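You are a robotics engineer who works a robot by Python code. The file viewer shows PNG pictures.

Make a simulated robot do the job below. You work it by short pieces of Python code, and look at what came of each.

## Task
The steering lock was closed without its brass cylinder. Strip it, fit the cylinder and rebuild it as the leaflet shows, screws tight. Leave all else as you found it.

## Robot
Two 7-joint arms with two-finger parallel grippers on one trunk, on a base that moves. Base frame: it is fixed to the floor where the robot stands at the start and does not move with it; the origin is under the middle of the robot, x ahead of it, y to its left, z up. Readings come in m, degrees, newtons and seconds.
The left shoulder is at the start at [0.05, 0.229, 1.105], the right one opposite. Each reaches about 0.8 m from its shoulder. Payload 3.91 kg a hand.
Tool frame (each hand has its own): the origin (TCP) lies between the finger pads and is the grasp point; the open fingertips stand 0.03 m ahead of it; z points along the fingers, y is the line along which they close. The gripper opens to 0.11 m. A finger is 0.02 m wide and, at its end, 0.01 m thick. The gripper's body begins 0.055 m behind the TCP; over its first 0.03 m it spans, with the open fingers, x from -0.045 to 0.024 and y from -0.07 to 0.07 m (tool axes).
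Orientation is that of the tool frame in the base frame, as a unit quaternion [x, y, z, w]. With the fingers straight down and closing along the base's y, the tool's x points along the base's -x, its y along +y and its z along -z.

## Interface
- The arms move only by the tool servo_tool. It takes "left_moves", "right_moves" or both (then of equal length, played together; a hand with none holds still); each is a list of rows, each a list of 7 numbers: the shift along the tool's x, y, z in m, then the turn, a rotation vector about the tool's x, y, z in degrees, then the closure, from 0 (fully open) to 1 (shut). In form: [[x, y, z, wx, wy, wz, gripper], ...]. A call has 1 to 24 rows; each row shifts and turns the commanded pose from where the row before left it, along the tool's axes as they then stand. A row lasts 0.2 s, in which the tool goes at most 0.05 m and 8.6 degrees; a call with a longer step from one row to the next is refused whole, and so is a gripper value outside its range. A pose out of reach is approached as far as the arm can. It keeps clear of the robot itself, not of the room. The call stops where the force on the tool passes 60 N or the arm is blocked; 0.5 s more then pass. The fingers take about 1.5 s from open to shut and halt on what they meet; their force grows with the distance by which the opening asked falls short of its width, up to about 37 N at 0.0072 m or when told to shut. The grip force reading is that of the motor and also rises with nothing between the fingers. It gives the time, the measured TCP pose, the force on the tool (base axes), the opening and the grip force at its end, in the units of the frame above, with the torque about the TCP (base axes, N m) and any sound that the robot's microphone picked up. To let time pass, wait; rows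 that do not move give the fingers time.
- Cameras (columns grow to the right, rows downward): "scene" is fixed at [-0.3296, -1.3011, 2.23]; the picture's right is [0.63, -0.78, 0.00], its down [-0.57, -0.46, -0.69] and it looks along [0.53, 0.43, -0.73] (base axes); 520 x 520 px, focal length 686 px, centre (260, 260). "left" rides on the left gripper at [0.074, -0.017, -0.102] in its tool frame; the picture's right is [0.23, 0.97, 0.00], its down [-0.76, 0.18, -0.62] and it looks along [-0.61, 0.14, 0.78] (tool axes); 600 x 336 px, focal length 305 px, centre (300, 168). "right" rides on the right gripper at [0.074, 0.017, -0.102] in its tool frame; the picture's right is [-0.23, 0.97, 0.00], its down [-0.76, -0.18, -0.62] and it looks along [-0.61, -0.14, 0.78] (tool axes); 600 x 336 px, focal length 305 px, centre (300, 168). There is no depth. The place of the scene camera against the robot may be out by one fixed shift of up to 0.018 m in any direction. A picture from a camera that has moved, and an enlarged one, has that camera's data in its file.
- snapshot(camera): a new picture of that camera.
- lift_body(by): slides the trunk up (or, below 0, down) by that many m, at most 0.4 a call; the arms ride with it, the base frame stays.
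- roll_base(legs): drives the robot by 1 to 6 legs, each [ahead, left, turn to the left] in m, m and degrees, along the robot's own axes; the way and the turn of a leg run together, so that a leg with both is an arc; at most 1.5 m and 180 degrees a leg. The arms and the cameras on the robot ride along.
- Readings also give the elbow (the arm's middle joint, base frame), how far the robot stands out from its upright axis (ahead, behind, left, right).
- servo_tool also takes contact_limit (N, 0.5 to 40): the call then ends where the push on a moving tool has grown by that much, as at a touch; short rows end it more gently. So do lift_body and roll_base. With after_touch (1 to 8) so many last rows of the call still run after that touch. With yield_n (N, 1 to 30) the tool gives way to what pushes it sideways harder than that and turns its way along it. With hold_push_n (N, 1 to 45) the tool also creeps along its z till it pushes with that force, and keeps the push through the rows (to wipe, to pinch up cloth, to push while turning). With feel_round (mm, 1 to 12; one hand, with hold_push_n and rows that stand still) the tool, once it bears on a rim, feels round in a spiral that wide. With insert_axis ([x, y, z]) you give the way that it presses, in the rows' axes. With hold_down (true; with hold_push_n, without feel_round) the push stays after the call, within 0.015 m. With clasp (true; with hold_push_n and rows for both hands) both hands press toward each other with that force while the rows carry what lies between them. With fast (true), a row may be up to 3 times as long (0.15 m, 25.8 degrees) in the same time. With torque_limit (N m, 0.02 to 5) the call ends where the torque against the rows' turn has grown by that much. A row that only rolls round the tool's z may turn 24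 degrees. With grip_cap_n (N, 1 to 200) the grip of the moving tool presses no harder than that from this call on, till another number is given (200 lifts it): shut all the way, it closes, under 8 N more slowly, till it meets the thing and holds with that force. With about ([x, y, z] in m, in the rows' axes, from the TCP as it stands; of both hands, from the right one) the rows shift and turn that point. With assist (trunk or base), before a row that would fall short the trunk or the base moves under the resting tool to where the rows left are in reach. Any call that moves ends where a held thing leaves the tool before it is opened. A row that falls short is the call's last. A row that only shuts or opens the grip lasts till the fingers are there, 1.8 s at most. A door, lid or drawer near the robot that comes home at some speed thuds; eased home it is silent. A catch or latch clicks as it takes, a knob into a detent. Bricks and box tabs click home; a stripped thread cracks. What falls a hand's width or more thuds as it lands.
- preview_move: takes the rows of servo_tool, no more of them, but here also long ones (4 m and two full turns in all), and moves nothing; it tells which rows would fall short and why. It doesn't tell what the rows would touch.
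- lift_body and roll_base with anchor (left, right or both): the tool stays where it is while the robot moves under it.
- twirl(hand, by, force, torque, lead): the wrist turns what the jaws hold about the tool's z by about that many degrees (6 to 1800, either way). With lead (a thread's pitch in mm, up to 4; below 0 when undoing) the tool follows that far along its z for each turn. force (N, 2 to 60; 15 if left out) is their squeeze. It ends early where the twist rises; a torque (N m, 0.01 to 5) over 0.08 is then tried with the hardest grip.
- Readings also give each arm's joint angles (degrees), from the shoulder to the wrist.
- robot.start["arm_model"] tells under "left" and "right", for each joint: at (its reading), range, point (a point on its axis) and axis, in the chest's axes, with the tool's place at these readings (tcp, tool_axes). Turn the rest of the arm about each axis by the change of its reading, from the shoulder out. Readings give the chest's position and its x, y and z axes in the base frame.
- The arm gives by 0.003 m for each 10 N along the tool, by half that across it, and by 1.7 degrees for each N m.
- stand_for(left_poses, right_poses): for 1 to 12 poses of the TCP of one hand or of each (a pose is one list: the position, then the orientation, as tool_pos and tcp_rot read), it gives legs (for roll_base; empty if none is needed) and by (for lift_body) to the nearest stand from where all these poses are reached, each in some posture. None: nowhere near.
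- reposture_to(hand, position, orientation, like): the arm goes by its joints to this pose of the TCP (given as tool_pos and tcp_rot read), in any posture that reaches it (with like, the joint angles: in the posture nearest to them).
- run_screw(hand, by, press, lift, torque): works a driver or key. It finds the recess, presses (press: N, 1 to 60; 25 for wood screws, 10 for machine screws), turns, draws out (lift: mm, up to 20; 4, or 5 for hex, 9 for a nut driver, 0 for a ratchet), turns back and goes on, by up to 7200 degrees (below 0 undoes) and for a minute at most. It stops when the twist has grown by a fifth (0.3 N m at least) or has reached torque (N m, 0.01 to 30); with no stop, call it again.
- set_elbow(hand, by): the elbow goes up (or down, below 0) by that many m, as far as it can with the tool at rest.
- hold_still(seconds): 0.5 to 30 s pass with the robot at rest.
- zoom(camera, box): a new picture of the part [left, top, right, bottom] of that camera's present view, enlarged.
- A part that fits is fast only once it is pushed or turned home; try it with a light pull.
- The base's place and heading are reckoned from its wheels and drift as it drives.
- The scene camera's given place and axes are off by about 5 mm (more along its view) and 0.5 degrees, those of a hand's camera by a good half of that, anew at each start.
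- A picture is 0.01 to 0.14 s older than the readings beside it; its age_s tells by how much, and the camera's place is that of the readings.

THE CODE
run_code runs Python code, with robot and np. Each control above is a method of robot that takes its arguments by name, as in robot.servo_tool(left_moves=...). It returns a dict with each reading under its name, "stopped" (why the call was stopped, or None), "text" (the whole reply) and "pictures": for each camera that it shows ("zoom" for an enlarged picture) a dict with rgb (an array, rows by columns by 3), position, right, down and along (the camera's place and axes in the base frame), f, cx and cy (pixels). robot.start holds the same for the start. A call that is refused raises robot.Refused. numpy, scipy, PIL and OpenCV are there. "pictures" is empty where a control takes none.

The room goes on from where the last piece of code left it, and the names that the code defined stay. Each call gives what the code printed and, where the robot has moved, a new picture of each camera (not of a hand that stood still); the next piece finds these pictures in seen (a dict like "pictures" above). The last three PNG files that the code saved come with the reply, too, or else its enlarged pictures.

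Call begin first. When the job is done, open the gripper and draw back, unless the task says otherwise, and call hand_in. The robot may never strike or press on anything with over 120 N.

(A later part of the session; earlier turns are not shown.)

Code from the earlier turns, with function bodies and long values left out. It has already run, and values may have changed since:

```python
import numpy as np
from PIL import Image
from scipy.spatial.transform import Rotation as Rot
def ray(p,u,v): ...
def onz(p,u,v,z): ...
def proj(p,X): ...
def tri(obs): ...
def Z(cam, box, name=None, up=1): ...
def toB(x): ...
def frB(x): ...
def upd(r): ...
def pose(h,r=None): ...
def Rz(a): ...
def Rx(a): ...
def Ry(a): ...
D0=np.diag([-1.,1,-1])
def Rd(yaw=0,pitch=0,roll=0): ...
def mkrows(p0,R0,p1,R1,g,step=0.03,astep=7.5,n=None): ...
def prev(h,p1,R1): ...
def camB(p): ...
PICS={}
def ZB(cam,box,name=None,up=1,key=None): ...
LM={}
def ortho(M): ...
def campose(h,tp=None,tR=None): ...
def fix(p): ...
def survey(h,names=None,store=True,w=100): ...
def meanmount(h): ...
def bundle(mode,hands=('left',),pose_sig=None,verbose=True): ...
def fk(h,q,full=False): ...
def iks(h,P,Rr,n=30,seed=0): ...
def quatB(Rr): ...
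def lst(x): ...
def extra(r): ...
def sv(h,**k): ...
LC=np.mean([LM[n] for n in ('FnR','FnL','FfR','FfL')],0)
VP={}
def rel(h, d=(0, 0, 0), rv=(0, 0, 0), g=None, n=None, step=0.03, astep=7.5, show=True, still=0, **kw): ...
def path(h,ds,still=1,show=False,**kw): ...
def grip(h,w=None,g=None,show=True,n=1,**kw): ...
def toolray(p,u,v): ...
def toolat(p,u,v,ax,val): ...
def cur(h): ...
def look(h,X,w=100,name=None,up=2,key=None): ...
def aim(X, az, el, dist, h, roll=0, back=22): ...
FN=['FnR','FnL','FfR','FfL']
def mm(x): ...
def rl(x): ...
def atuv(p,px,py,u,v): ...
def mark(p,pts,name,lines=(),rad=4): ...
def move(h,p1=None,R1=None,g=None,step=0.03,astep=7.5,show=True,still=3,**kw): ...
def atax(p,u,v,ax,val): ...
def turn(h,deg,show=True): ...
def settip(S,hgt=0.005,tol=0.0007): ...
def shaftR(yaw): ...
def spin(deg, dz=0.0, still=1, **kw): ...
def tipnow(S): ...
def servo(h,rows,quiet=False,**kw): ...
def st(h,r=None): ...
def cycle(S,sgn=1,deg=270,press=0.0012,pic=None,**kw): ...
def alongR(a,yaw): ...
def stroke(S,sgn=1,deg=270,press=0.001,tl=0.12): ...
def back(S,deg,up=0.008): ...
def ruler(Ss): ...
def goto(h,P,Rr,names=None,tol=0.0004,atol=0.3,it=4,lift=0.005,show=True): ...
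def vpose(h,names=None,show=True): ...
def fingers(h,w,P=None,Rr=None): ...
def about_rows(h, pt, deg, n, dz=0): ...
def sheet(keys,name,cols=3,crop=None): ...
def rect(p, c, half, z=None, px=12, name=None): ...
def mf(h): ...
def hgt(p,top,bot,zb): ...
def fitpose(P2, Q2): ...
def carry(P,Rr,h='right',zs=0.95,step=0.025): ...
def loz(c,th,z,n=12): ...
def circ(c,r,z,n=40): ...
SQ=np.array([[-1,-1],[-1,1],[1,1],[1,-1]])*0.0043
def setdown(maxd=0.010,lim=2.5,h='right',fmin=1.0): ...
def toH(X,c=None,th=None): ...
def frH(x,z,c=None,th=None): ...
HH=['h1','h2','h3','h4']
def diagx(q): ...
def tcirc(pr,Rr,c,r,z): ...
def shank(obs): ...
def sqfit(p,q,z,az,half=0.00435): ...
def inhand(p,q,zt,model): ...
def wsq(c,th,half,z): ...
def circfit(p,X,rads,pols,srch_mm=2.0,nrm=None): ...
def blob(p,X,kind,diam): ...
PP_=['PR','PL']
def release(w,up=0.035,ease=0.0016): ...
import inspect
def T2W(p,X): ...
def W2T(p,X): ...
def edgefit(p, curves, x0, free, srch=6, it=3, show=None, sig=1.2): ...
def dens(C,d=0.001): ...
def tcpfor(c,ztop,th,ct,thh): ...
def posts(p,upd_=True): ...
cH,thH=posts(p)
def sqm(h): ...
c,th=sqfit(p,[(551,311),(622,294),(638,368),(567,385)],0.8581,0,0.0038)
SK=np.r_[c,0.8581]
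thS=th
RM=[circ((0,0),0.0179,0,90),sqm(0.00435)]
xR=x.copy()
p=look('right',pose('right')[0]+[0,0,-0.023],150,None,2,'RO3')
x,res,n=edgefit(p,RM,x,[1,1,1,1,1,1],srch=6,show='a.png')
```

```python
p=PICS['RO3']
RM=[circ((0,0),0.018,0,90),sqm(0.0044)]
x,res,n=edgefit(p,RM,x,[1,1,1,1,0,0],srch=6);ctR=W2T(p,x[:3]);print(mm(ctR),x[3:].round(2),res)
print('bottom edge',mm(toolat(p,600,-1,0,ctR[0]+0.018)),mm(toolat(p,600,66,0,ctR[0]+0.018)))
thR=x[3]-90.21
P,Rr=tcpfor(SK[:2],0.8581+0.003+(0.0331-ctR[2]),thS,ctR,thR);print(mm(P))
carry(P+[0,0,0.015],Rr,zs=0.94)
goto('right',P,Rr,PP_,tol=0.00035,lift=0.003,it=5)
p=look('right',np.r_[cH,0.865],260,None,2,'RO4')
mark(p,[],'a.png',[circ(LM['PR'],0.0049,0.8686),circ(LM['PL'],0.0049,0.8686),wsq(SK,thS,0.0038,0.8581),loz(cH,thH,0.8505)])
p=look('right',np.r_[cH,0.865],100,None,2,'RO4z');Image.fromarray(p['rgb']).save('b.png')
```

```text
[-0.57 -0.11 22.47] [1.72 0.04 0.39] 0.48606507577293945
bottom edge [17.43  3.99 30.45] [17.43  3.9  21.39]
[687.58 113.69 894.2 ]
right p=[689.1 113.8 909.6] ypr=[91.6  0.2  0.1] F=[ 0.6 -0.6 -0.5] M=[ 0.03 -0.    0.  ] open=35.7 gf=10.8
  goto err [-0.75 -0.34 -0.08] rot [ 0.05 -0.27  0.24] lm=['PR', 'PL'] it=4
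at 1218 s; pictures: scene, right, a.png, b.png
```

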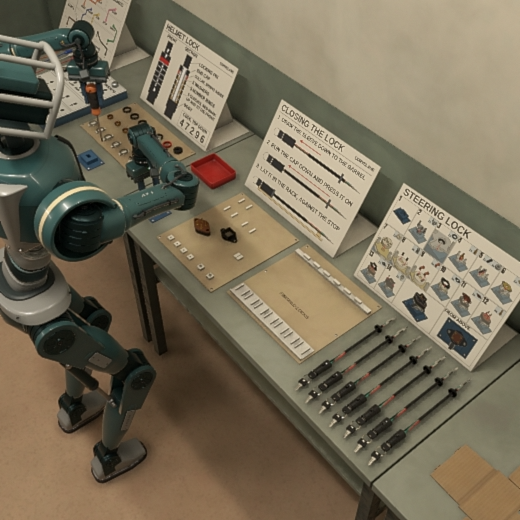

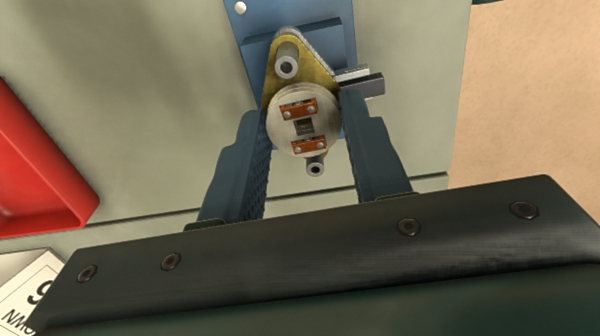

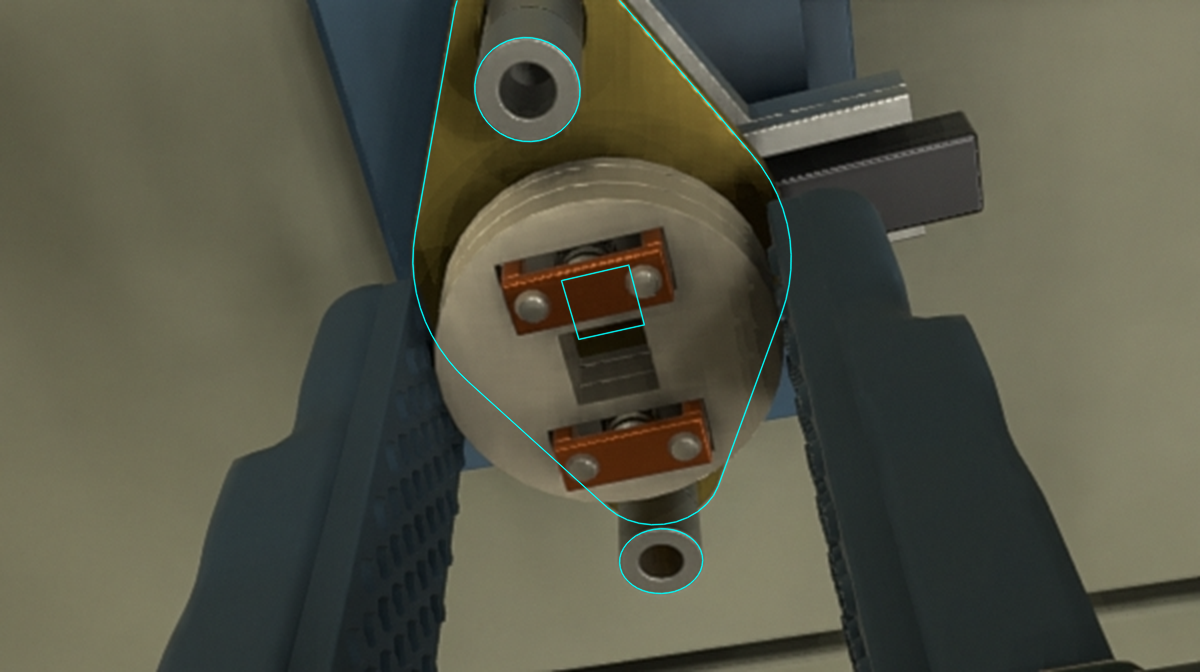

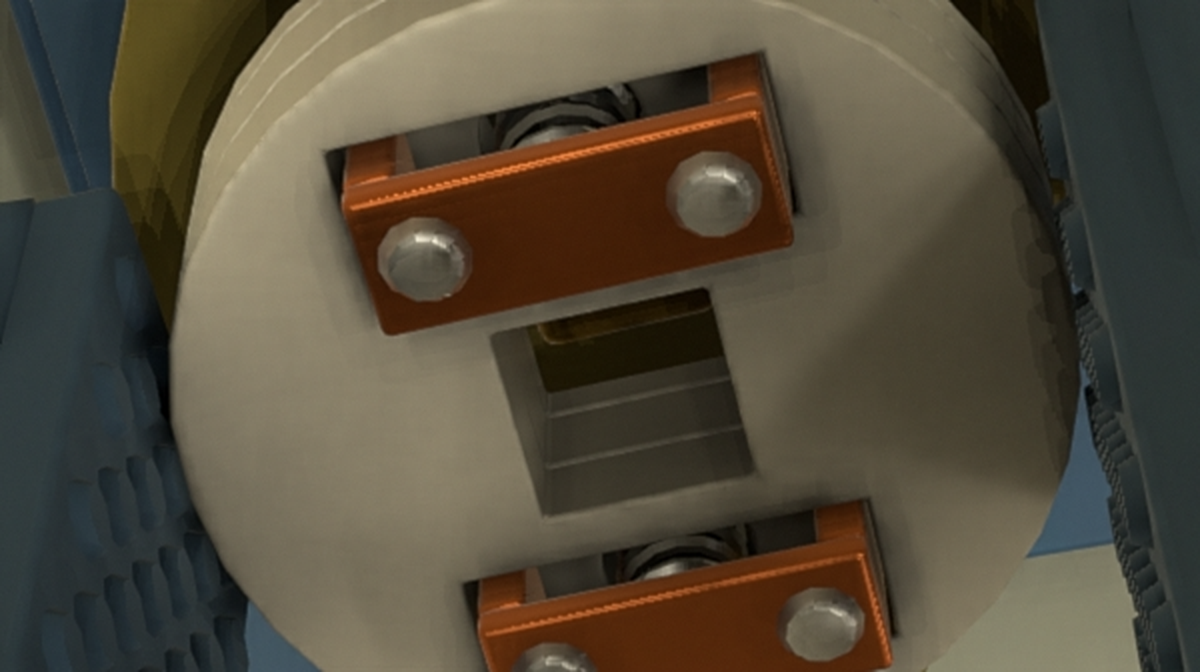

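```python
def nudge(P,names,dz,h='right',lim=2.5,k=1.0):
    p0,_=vpose(h,names,show=False);e=(P-p0)*k;e[2]=dz
    rel(h,e,n=2,still=3,contact_limit=lim,show=False)
    p0,R0=vpose(h,names,show=False);print('  nudge err',mm(p0-P),'F',mf(h),VP[h+'n']);return p0
p0=nudge(P,PP_,-0.0012)
if np.linalg.norm((p0-P)[:2])>0.00045: p0=nudge(P,PP_,-0.0007)
p=look('right',np.r_[cH,0.865],100,None,2,'RO5z');Image.fromarray(p['rgb']).save('a.png')
if np.linalg.norm((p0-P)[:2])<0.0005:
    rel('right',(0,0,-0.0045),step=0.0015,contact_limit=2.5,still=3)
    p0,_=vpose('right',PP_);print(mm(p0-P),mf('right'))
    p=look('right',np.r_[cH,0.862],100,None,2,'RO6z');Image.fromarray(p['rgb']).save('b.png')
```

```text
nudge err [ 0.23  0.36 -1.38] F [ 0.3 -0.3 -0.2] ['PR', 'PL']
right p=[688.6 114.2 888.8] ypr=[91.6 -0.  -0.3] F=[-0.   0.1 -0.8] M=[ 0.02 -0.01  0.02] open=35.7 gf=11.5
  vis right p=[687.98 114.14 888.81] ypr=[91.55 -0.05 -0.32] n=['PR', 'PL'] res=0.02 corr=[-0.2 -0.3 -0.5]
[ 0.4   0.45 -5.39] [ 0.2  0.1 -0.4]
at 1221 s; pictures: scene, right, a.png, b.png
```

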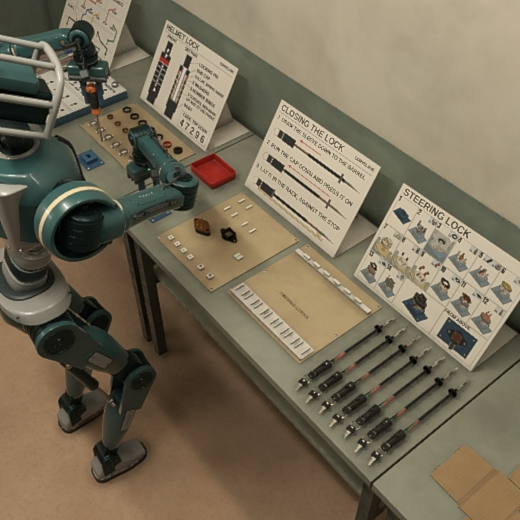

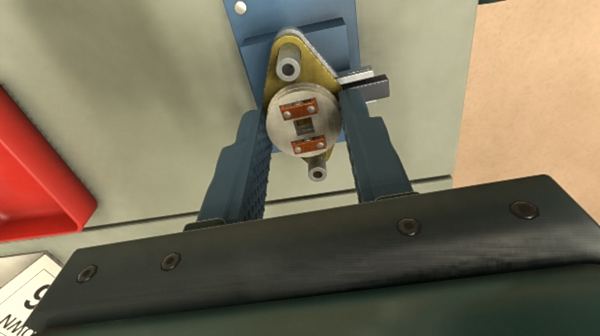

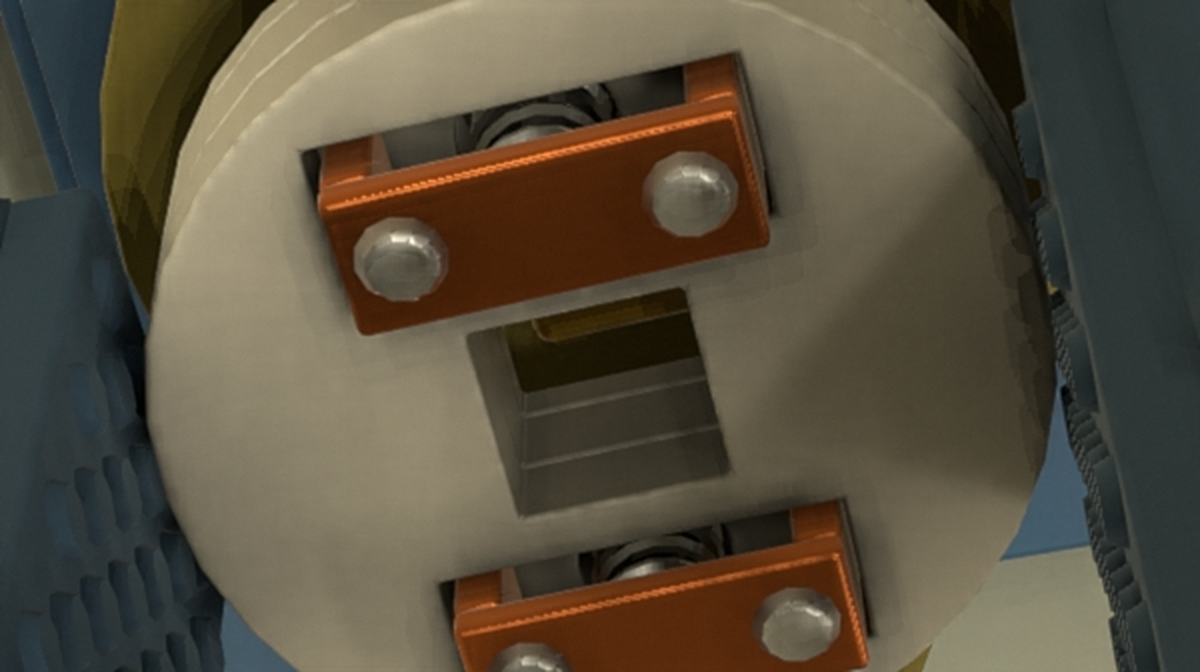

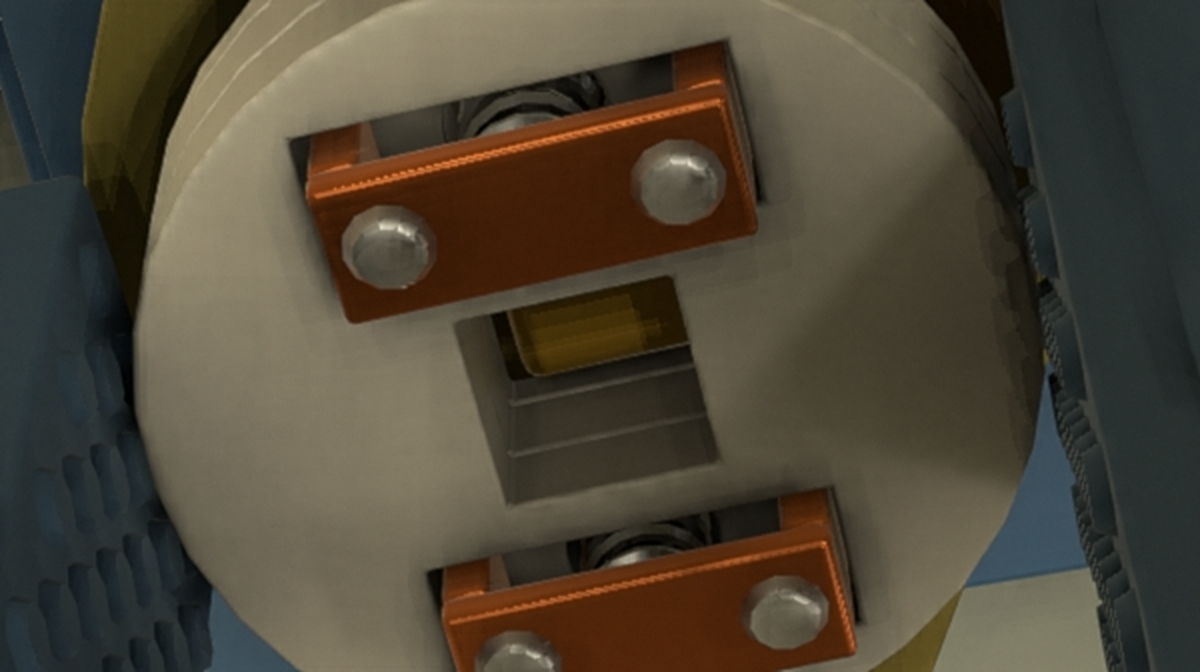

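```python
rel('right',(-0.0003,-0.0003,-0.0035),step=0.0012,contact_limit=2.5,still=3)
print(mf('right'))
setdown(0.006)
p0,_=vpose('right',PP_);print(mm(p0-P),mf('right'))
p=look('right',np.r_[cH,0.860],150,None,2,'RO7z');Image.fromarray(p['rgb']).save('b.png')
```

```text
right p=[686.4 113.9 884.9] ypr=[91.6 -0.  -0.3] F=[-0.1  0.6 -0.2] M=[ 0.03  0.01 -0.04] open=35.7 gf=10.5
[ 0.1  0.5 -0.1]
touch right p=[688.4 113.2 881.4] ypr=[91.6  0.1 -0.2] F=[-0.8 -0.5  3.1] M=[-0.04  0.01 -0.01] open=35.7 gf=10.4 [-0.  -0.2  2.3]
  vis right p=[687.69 113.78 881.2 ] ypr=[91.53 -0.   -0.24] n=['PR', 'PL'] res=0.00 corr=[-0.3 -0.  -0.3]
[  0.11   0.08 -13.  ] [-0.  -0.2  2.3]
at 1229 s; pictures: scene, right, b.png
```

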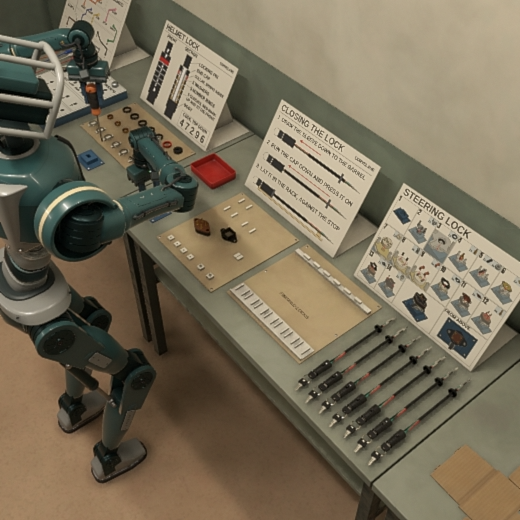

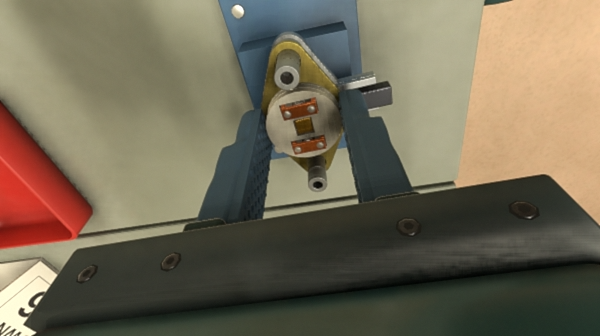

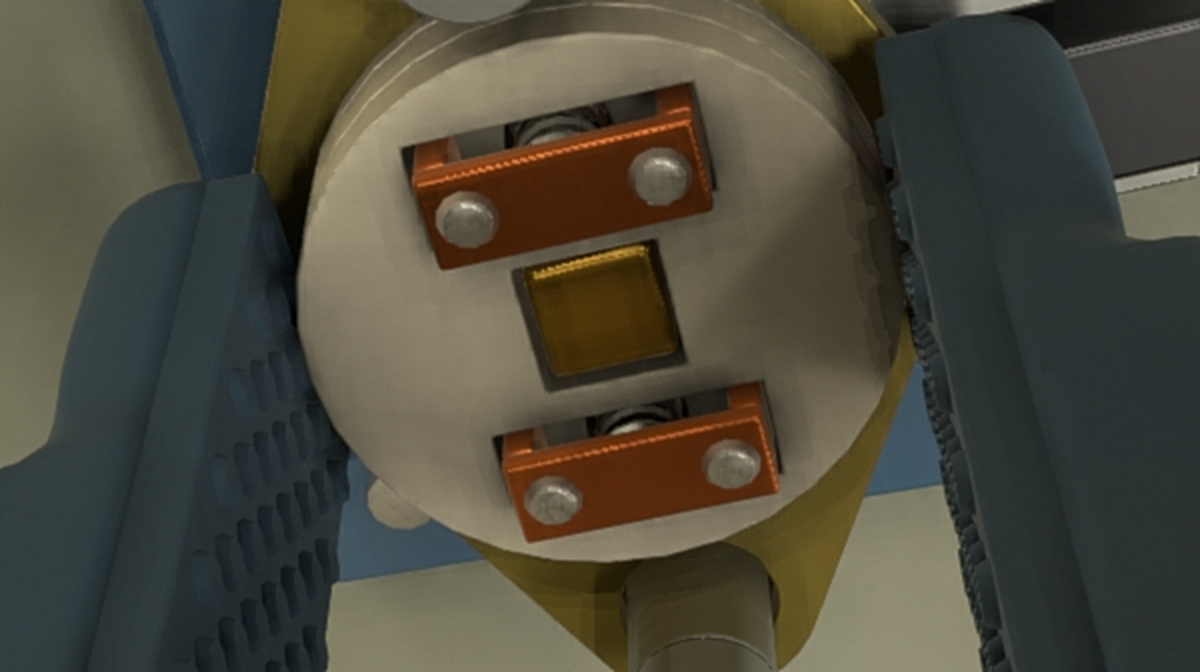

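```python
rel('right',(0,0,0.0008),still=2,show=False)
grip('right',0.048,n=3)
rel('right',(0,0,0.045),step=0.005,still=2,show=False)
grip('right',0.084,n=2,grip_cap_n=200,show=False)
move('right',[0.7025,0.114,0.925],Rd(2,15))
vpose('right',FN)
p=look('right',np.r_[cH,0.858],200,None,2,'RO8')
cH,thH=posts(p)
x,res,n=edgefit(p,RM,np.r_[cH,0.8596,thS,0,0],[1,1,1,1,0,0],srch=8,show='a.png');print(mm(x[:3]-[*cH,0]),x[3:].round(2),res,n)
xRo=x.copy()
Image.fromarray(p['rgb']).save('b.png')
Image.fromarray(PICS['N2']['rgb']).save('c.png')
```

```text
right p=[688.4 113.2 881.4] ypr=[91.1 -0.  -0.2] F=[ 0.1 -0.5 -0.5] M=[ 0.01  0.03 -0.01] open=47.5 gf=0.0
right p=[701.3 112.6 924.9] ypr=[ 2.2 15.2  0.2] F=[-1.2 -0.3 -0.4] M=[-0.04 -0.01 -0.02] open=83.8 gf=0.0
  vis right p=[701.74 113.02 924.78] ypr=[ 2.22 15.22  0.19] n=['FnL', 'FfR', 'FfL'] res=0.02 corr=[ 0.8  0.2 -0.4]
PR [-0.13  0.13  0.  ] 0.93
PL [-0.13  0.09  0.  ] 0.95
cH [-0.08 -0.52] 2.68 span 57.94
[  0.1   -0.83 858.96] [2.25 0.   0.  ] 0.11903690373351102 159
at 1237 s; pictures: scene, right, a.png, b.png, c.png
```

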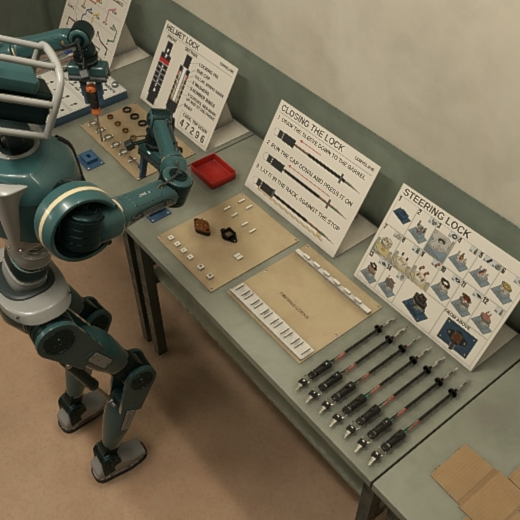

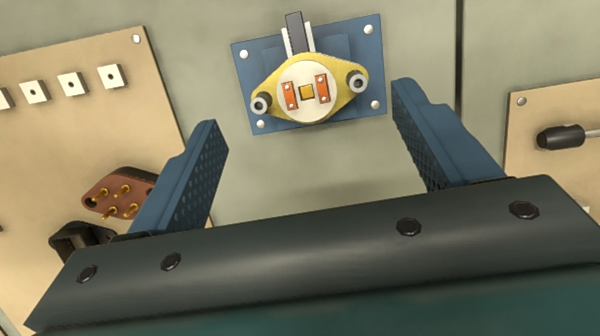

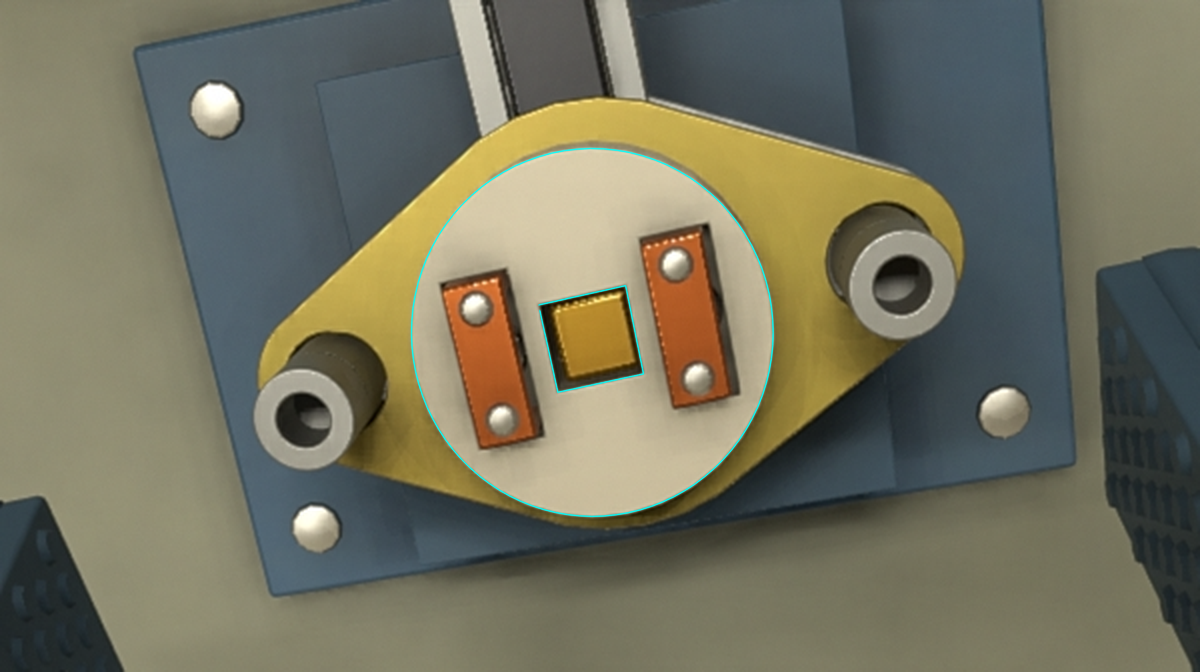

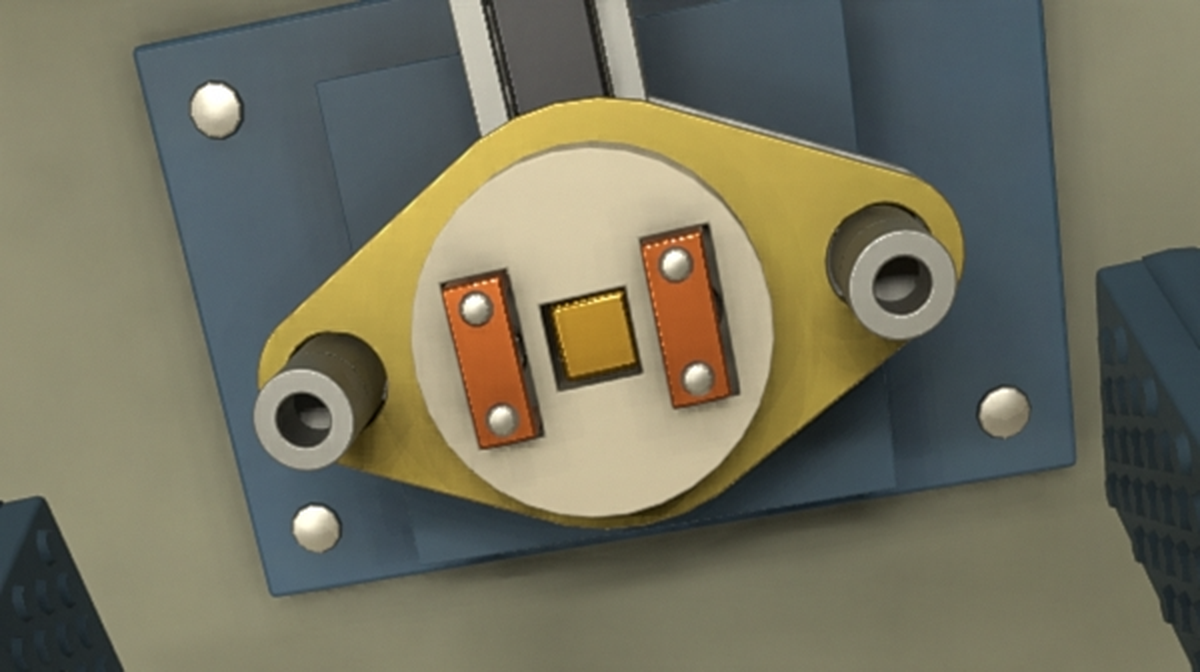

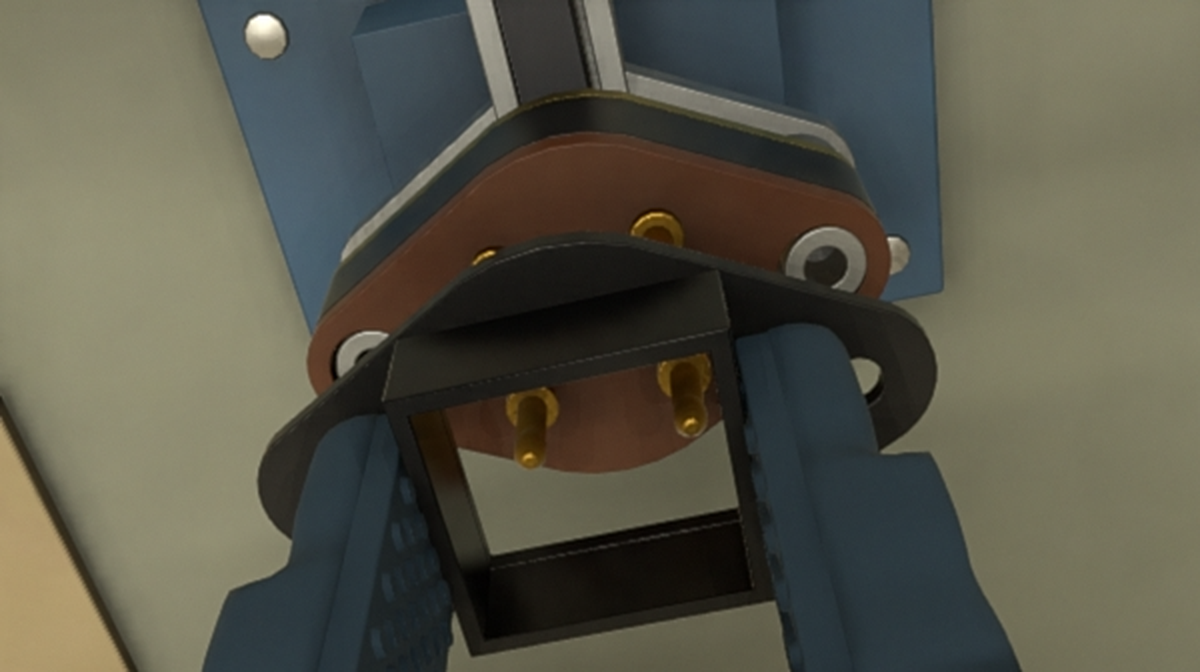

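```python
grip('right',0.046,n=2,show=False)
P=np.r_[xRo[:2]+[0,0],0.8828];Rr=Rd(91.5)
move('right',P+[0,0,0.035],Rr,show=False)
goto('right',P+[0,0,0.008],Rr,PP_,tol=0.0005,lift=0.003)
rel('right',(0,0,-0.008),step=0.002,contact_limit=3,still=2)
grip('right',g=1,n=3,grip_cap_n=10)
def rotorpos():
    vpose('right',PP_,show=False)
    p=look('right',np.r_[cH,0.860],170,None,2,'RO9')
    x,res,n=edgefit(p,RM,np.r_[xRo[:2],0.8592,thS,0,0],[1,1,0,1,0,0],srch=12,it=4,show='a.png');print('rotor',mm(x[:3]-[*cH,0]),x[3].round(2),round(res,2),mf('right'));return x
x=rotorpos()
e=cH-x[:2]
rel('right',(e[0],e[1]*0.9,0.0004),n=2,still=4)
x=rotorpos()
```

```text
goto err [-0.32  0.09 -0.61] rot [ 0.24 -0.03 -0.06] lm=['PR', 'PL'] it=1
right p=[688.7 113.  882.5] ypr=[91.4 -0.2 -0.1] F=[-0.4  0.3 -0.4] M=[ 0.02 -0.03  0.04] open=45.8 gf=0.1
right p=[689.  113.3 882.2] ypr=[91.4  0.1  0.2] F=[0.4 0.7 1. ] M=[-0.    0.02 -0.01] open=35.9 gf=7.2
rotor [  0.19  -0.4  859.2 ] 2.27 0.5 [-0.1 -0.2  0.1]
right p=[687.3 111.9 883.2] ypr=[91.4  0.1  0.2] F=[-0.3 -0.4 -0.5] M=[-0.05  0.02 -0.02] open=35.9 gf=7.3
rotor [  0.42  -0.75 859.2 ] 2.5 0.82 [-0.2  0.  -0.2]
at 1247 s; pictures: scene, right, a.png
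```

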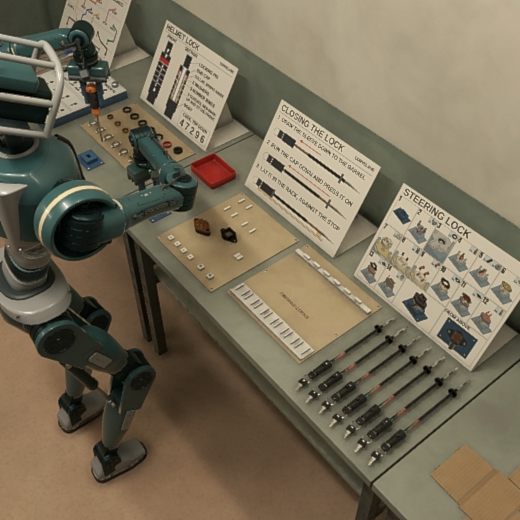

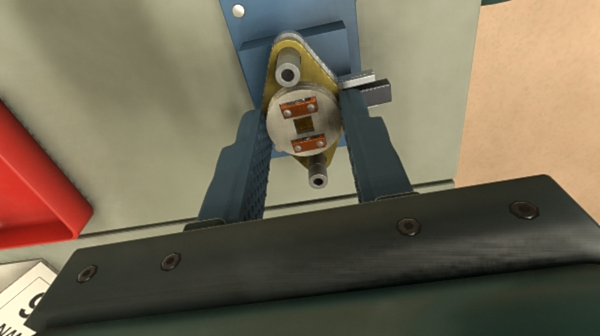

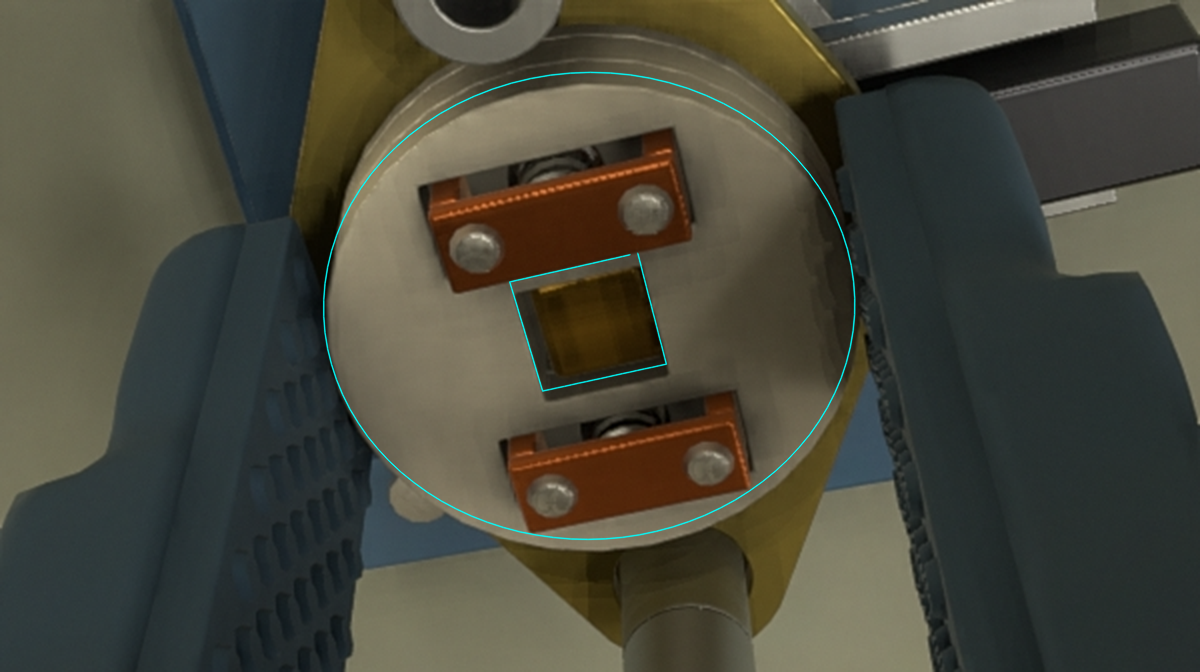

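```python
p=PICS['RO9']
c0=onz(p,591,331,0.8597)
x,res,n=edgefit(p,RM,np.r_[c0,2.5,0,0],[1,1,1,1,0,0],srch=6,it=4,show='a.png');print('rotor',mm(x[:3]-[*cH,0]),x[3].round(2),round(res,2),mm(W2T(p,x[:3])),mm(p['tp']))
```

```text
rotor [  0.28  -0.21 859.9 ] 2.33 0.48 [-0.47 -0.09 23.51] [688.04 114.1  883.41]
at 1247 s; pictures: a.png
```

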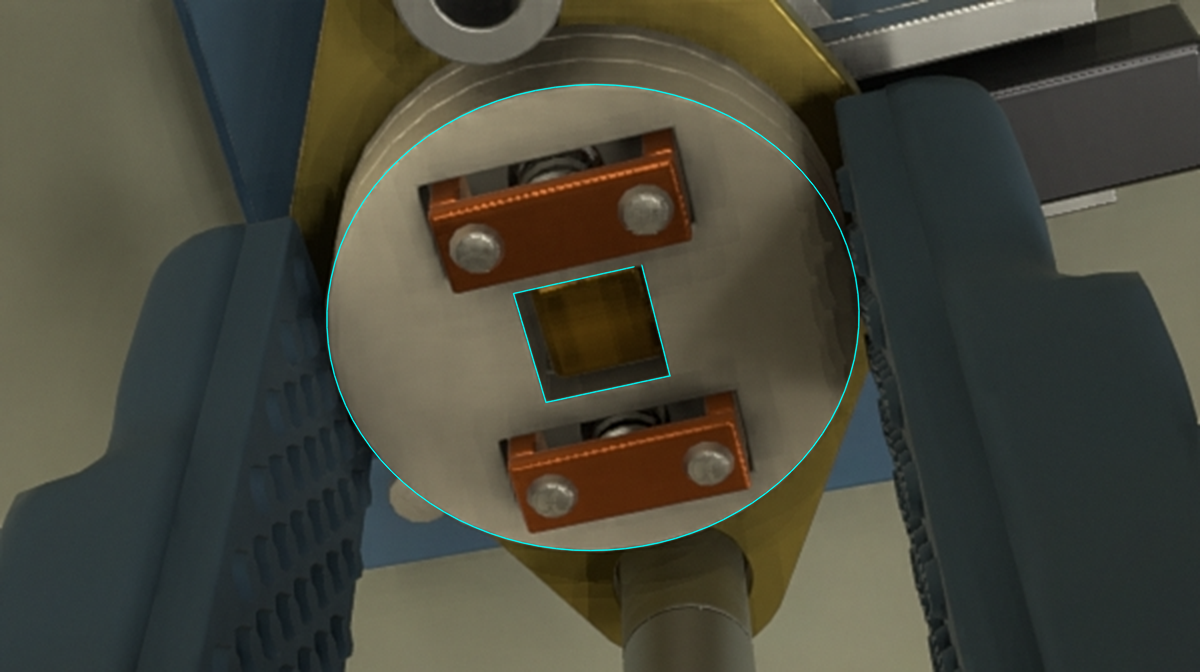

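```python
rel('right',(-0.0002,0.0002,-0.0009),n=2,still=4);print(mf('right'))
grip('right',0.048,n=3)
rel('right',(0,0,0.045),step=0.005,still=2,show=False)
grip('right',0.084,n=2,grip_cap_n=200,show=False)
move('right',[0.7025,0.114,0.925],Rd(2,15))
vpose('right',FN)
p=look('right',np.r_[cH,0.858],200,None,2,'RO8')
cH,thH=posts(p)
x,res,n=edgefit(p,RM,np.r_[cH,0.8592,thS,0,0],[1,1,1,1,0,0],srch=8,show='a.png');print(mm(x[:3]-[*cH,0]),x[3:].round(2),res,n)
xRo=x.copy()
carry([0.7535,-0.0615,0.885],Rd(0),zs=0.93)
vpose('right',HH)
p=look('right',np.array([0.7535,-0.0615,0.822]),220,None,2,'SP1')
mark(p,[],'b.png',[loz(np.array([0.7535,-0.0615]),0,0.8219),loz(np.array([0.7535,-0.0615]),0,0.8035)])
```

```text
right p=[686.5 115.  883.3] ypr=[91.4  0.1  0.2] F=[-0.3 -0.2  0.4] M=[ 0.   -0.01  0.01] open=35.9 gf=7.5
[0.  0.1 0.4]
right p=[686.4 115.1 883.2] ypr=[91.4  0.1  0.2] F=[0.6 0.1 0.5] M=[0.01 0.01 0.  ] open=47.3 gf=0.1
right p=[701.9 113.6 924.6] ypr=[ 2.  14.5  0.1] F=[-0.3  0.4  0.4] M=[ 0.02  0.   -0.02] open=83.5 gf=0.1
  vis right p=[702.17 112.91 925.19] ypr=[ 1.95 14.59  0.01] n=['FnL', 'FfR', 'FfL'] res=0.01 corr=[0.5 0.  0.2]
PR [ 0.01 -0.04  0.  ] 0.93
PL [ 0.04 -0.06  0.  ] 0.94
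cH [-0.05 -0.57] 2.65 span 57.92
[ -0.35  -0.06 858.92] [2.33 0.   0.  ] 0.12292215516296086 159
right p=[754.3 -61.1 883.2] ypr=[ 0.  -0.3  0. ] F=[-0.3  0.4 -0.1] M=[-0.02  0.03  0.  ] open=83.5 gf=0.1
  vis right p=[754.33 -61.11 883.2 ] ypr=[ 0.01 -0.34  0.04] n=[] res=0.00 corr=[0. 0. 0.]
at 1261 s; pictures: scene, right, a.png, b.png
```

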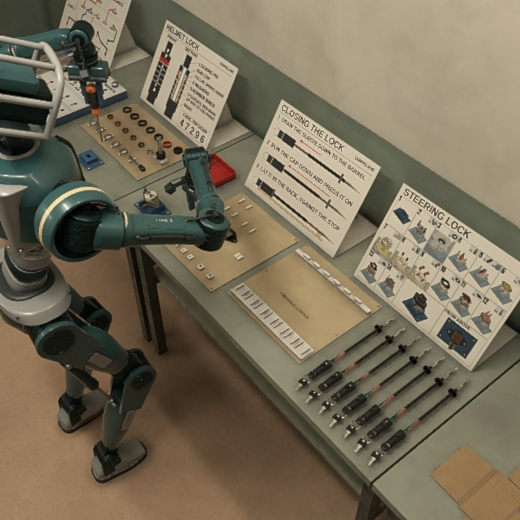

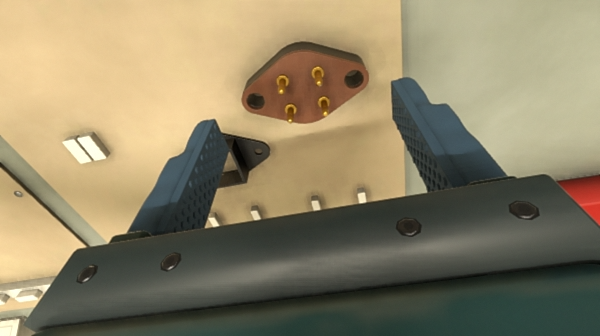

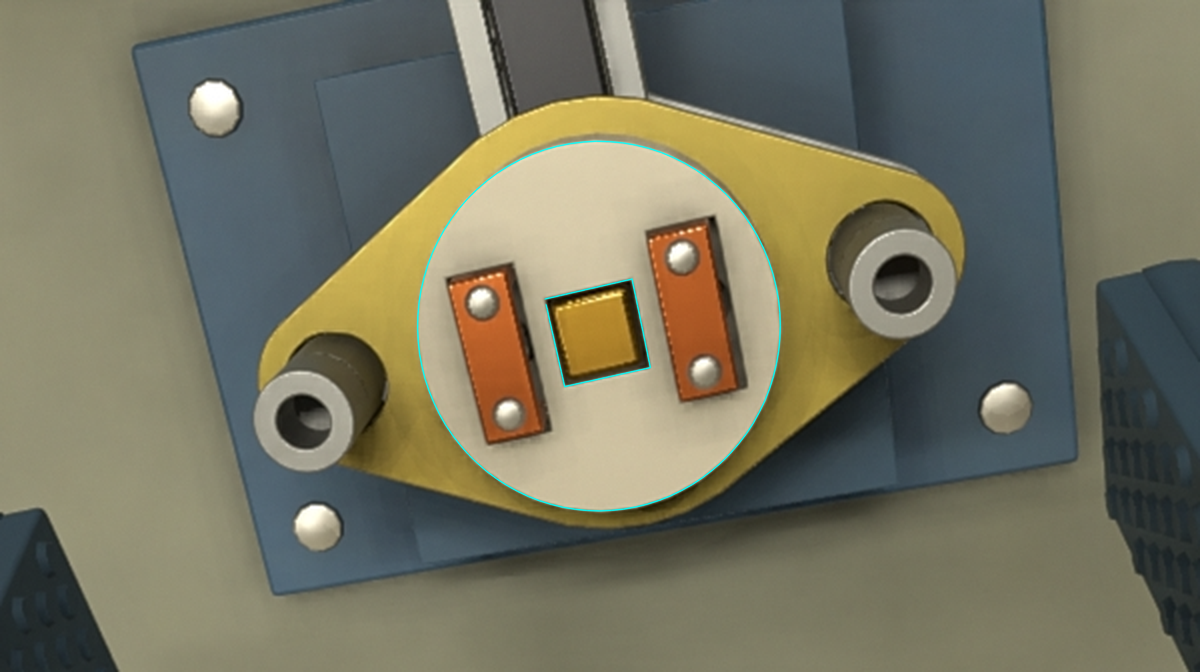

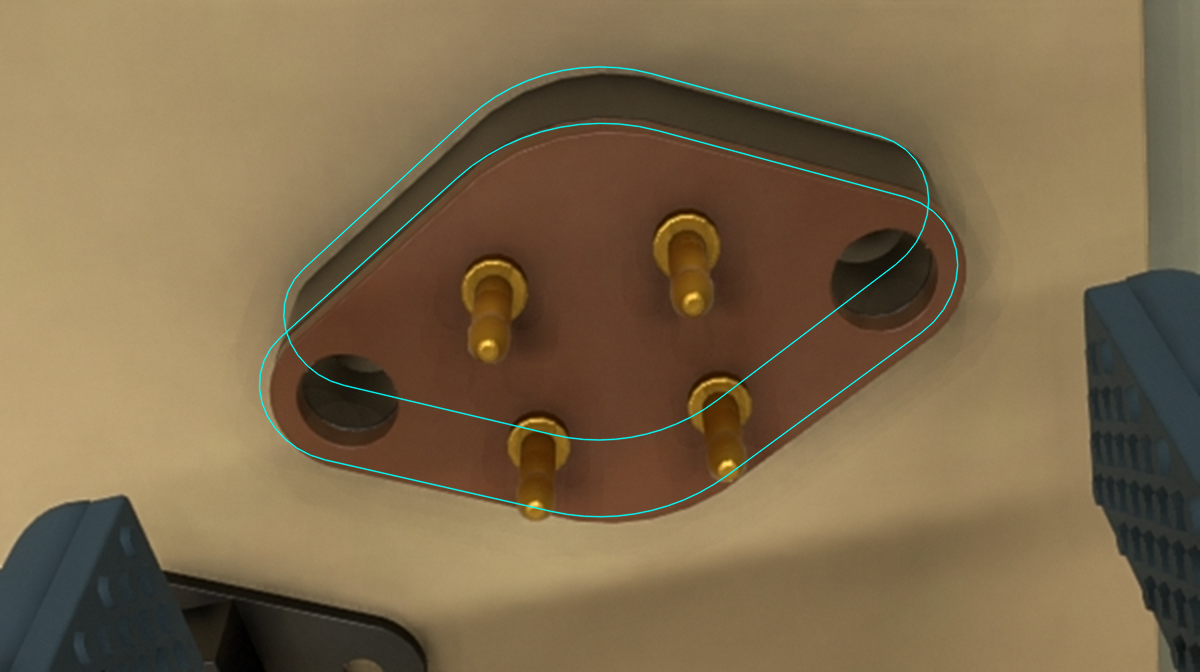

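```python
p=PICS['SP1']
BM=[circ((0,0.029),0.0054,0),circ((0,-0.029),0.0054,0),dens(loz(np.zeros(2),0,0))]
x,res,n=edgefit(p,BM,[0.7543,-0.0608,0.8219,0,0,0],[1,1,0,1,0,0],srch=5);print(mm(x[:3]),x[3].round(2),res)
xS=x.copy()
move('right',[xS[0],xS[1],0.856],Rd(0),step=0.012)
p0,_=pose('right')
rel('right',np.array([xS[0],xS[1],0.8404])-p0,step=0.003,contact_limit=4,still=2)
p=look('right',pose('right')[0]+[0,0,-0.02],240,None,2,'SP2')
x,res,n=edgefit(p,BM,np.r_[T2W(p,[0,0,0.0185]),0,0,0],[1,1,0,1,0,0],srch=12,it=4)
x,res,n=edgefit(p,BM,x,[1,1,1,1,0,0],srch=5,show='a.png');print(mm(W2T(p,x[:3])),x[3].round(2),res)
```

```text
[754.49 -60.74 821.9 ] 0.33 0.43525655782949924
right p=[754.9 -61.5 858.5] ypr=[ 0.  -0.1  0.5] F=[ 0.7 -0.3 -0.3] M=[-0.01 -0.02  0.01] open=83.5 gf=0.1
right p=[752.3 -59.1 840.7] ypr=[ 0.   0.3 -0.2] F=[-0.1 -0.   0.1] M=[-0.02 -0.    0.  ] open=83.5 gf=0.1
[-0.49 -0.68 19.36] 0.18 0.43808716016162874
at 1264 s; pictures: scene, right, a.png
```

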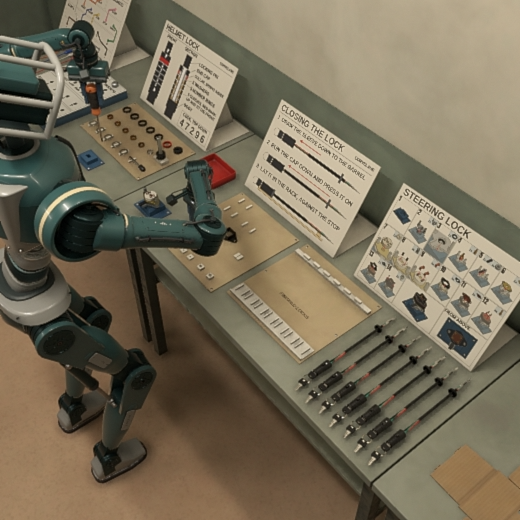

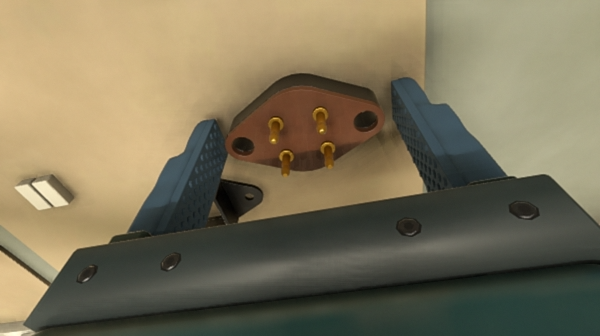

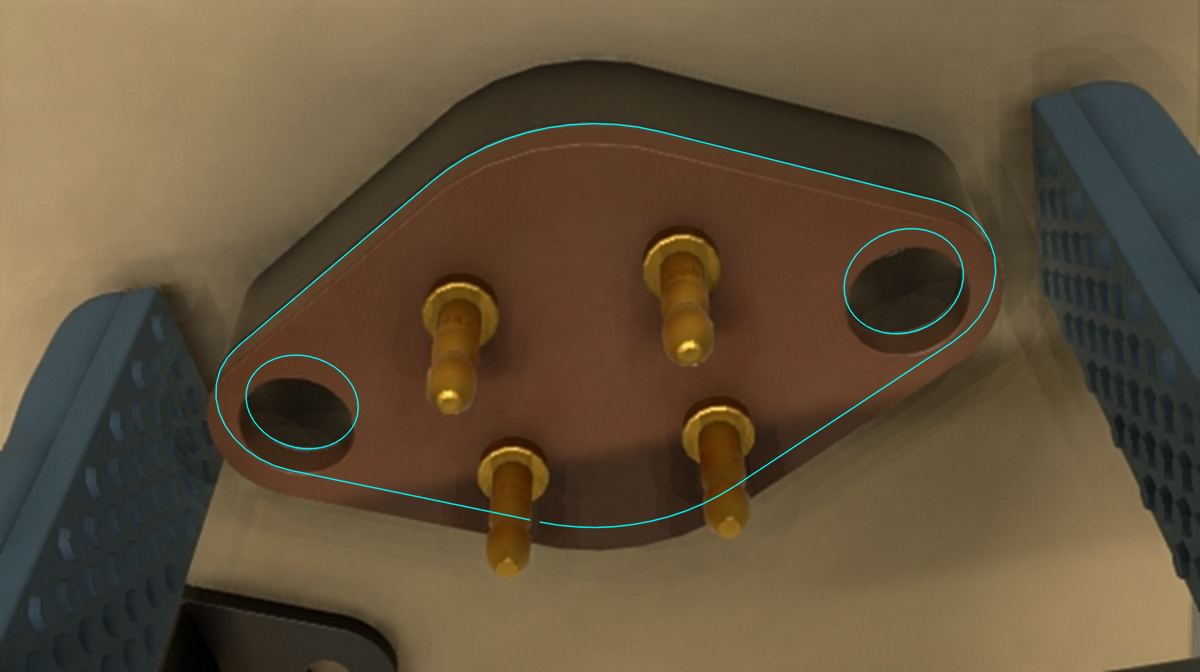

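```python
p=PICS['SP2']
q=[(296,425),(907,300)]
for zt in (0.016,0.017,0.018,0.019):
    Q=np.array([toolat(p,*uv,2,zt) for uv in q]);print(zt,mm(Q.mean(0)),mm(np.linalg.norm(Q[0]-Q[1])))
c0=T2W(p,np.mean([toolat(p,*uv,2,0.0175) for uv in q],0))
x,res,n=edgefit(p,BM,np.r_[c0,0.2,0,0],[1,1,1,1,0,0],srch=4,show='a.png');print(mm(W2T(p,x[:3])),x[3].round(2),res)
xb=x.copy();xb[2]-=0.0184
mark(p,[],'b.png',[loz(x[:2],x[3],x[2]),loz(x[:2],x[3],x[2]-0.0039),loz(x[:2],x[3],x[2]-0.0184)])
```

```text
0.016 [-0.54 -0.89 16.  ] 57.95
0.017 [-1.15 -1.02 17.  ] 58.44
0.018 [-1.77 -1.15 18.  ] 58.92
0.019 [-2.38 -1.28 19.  ] 59.4
[-0.65 -0.85 15.87] 0.45 0.2529725857007388
at 1264 s; pictures: a.png, b.png
```

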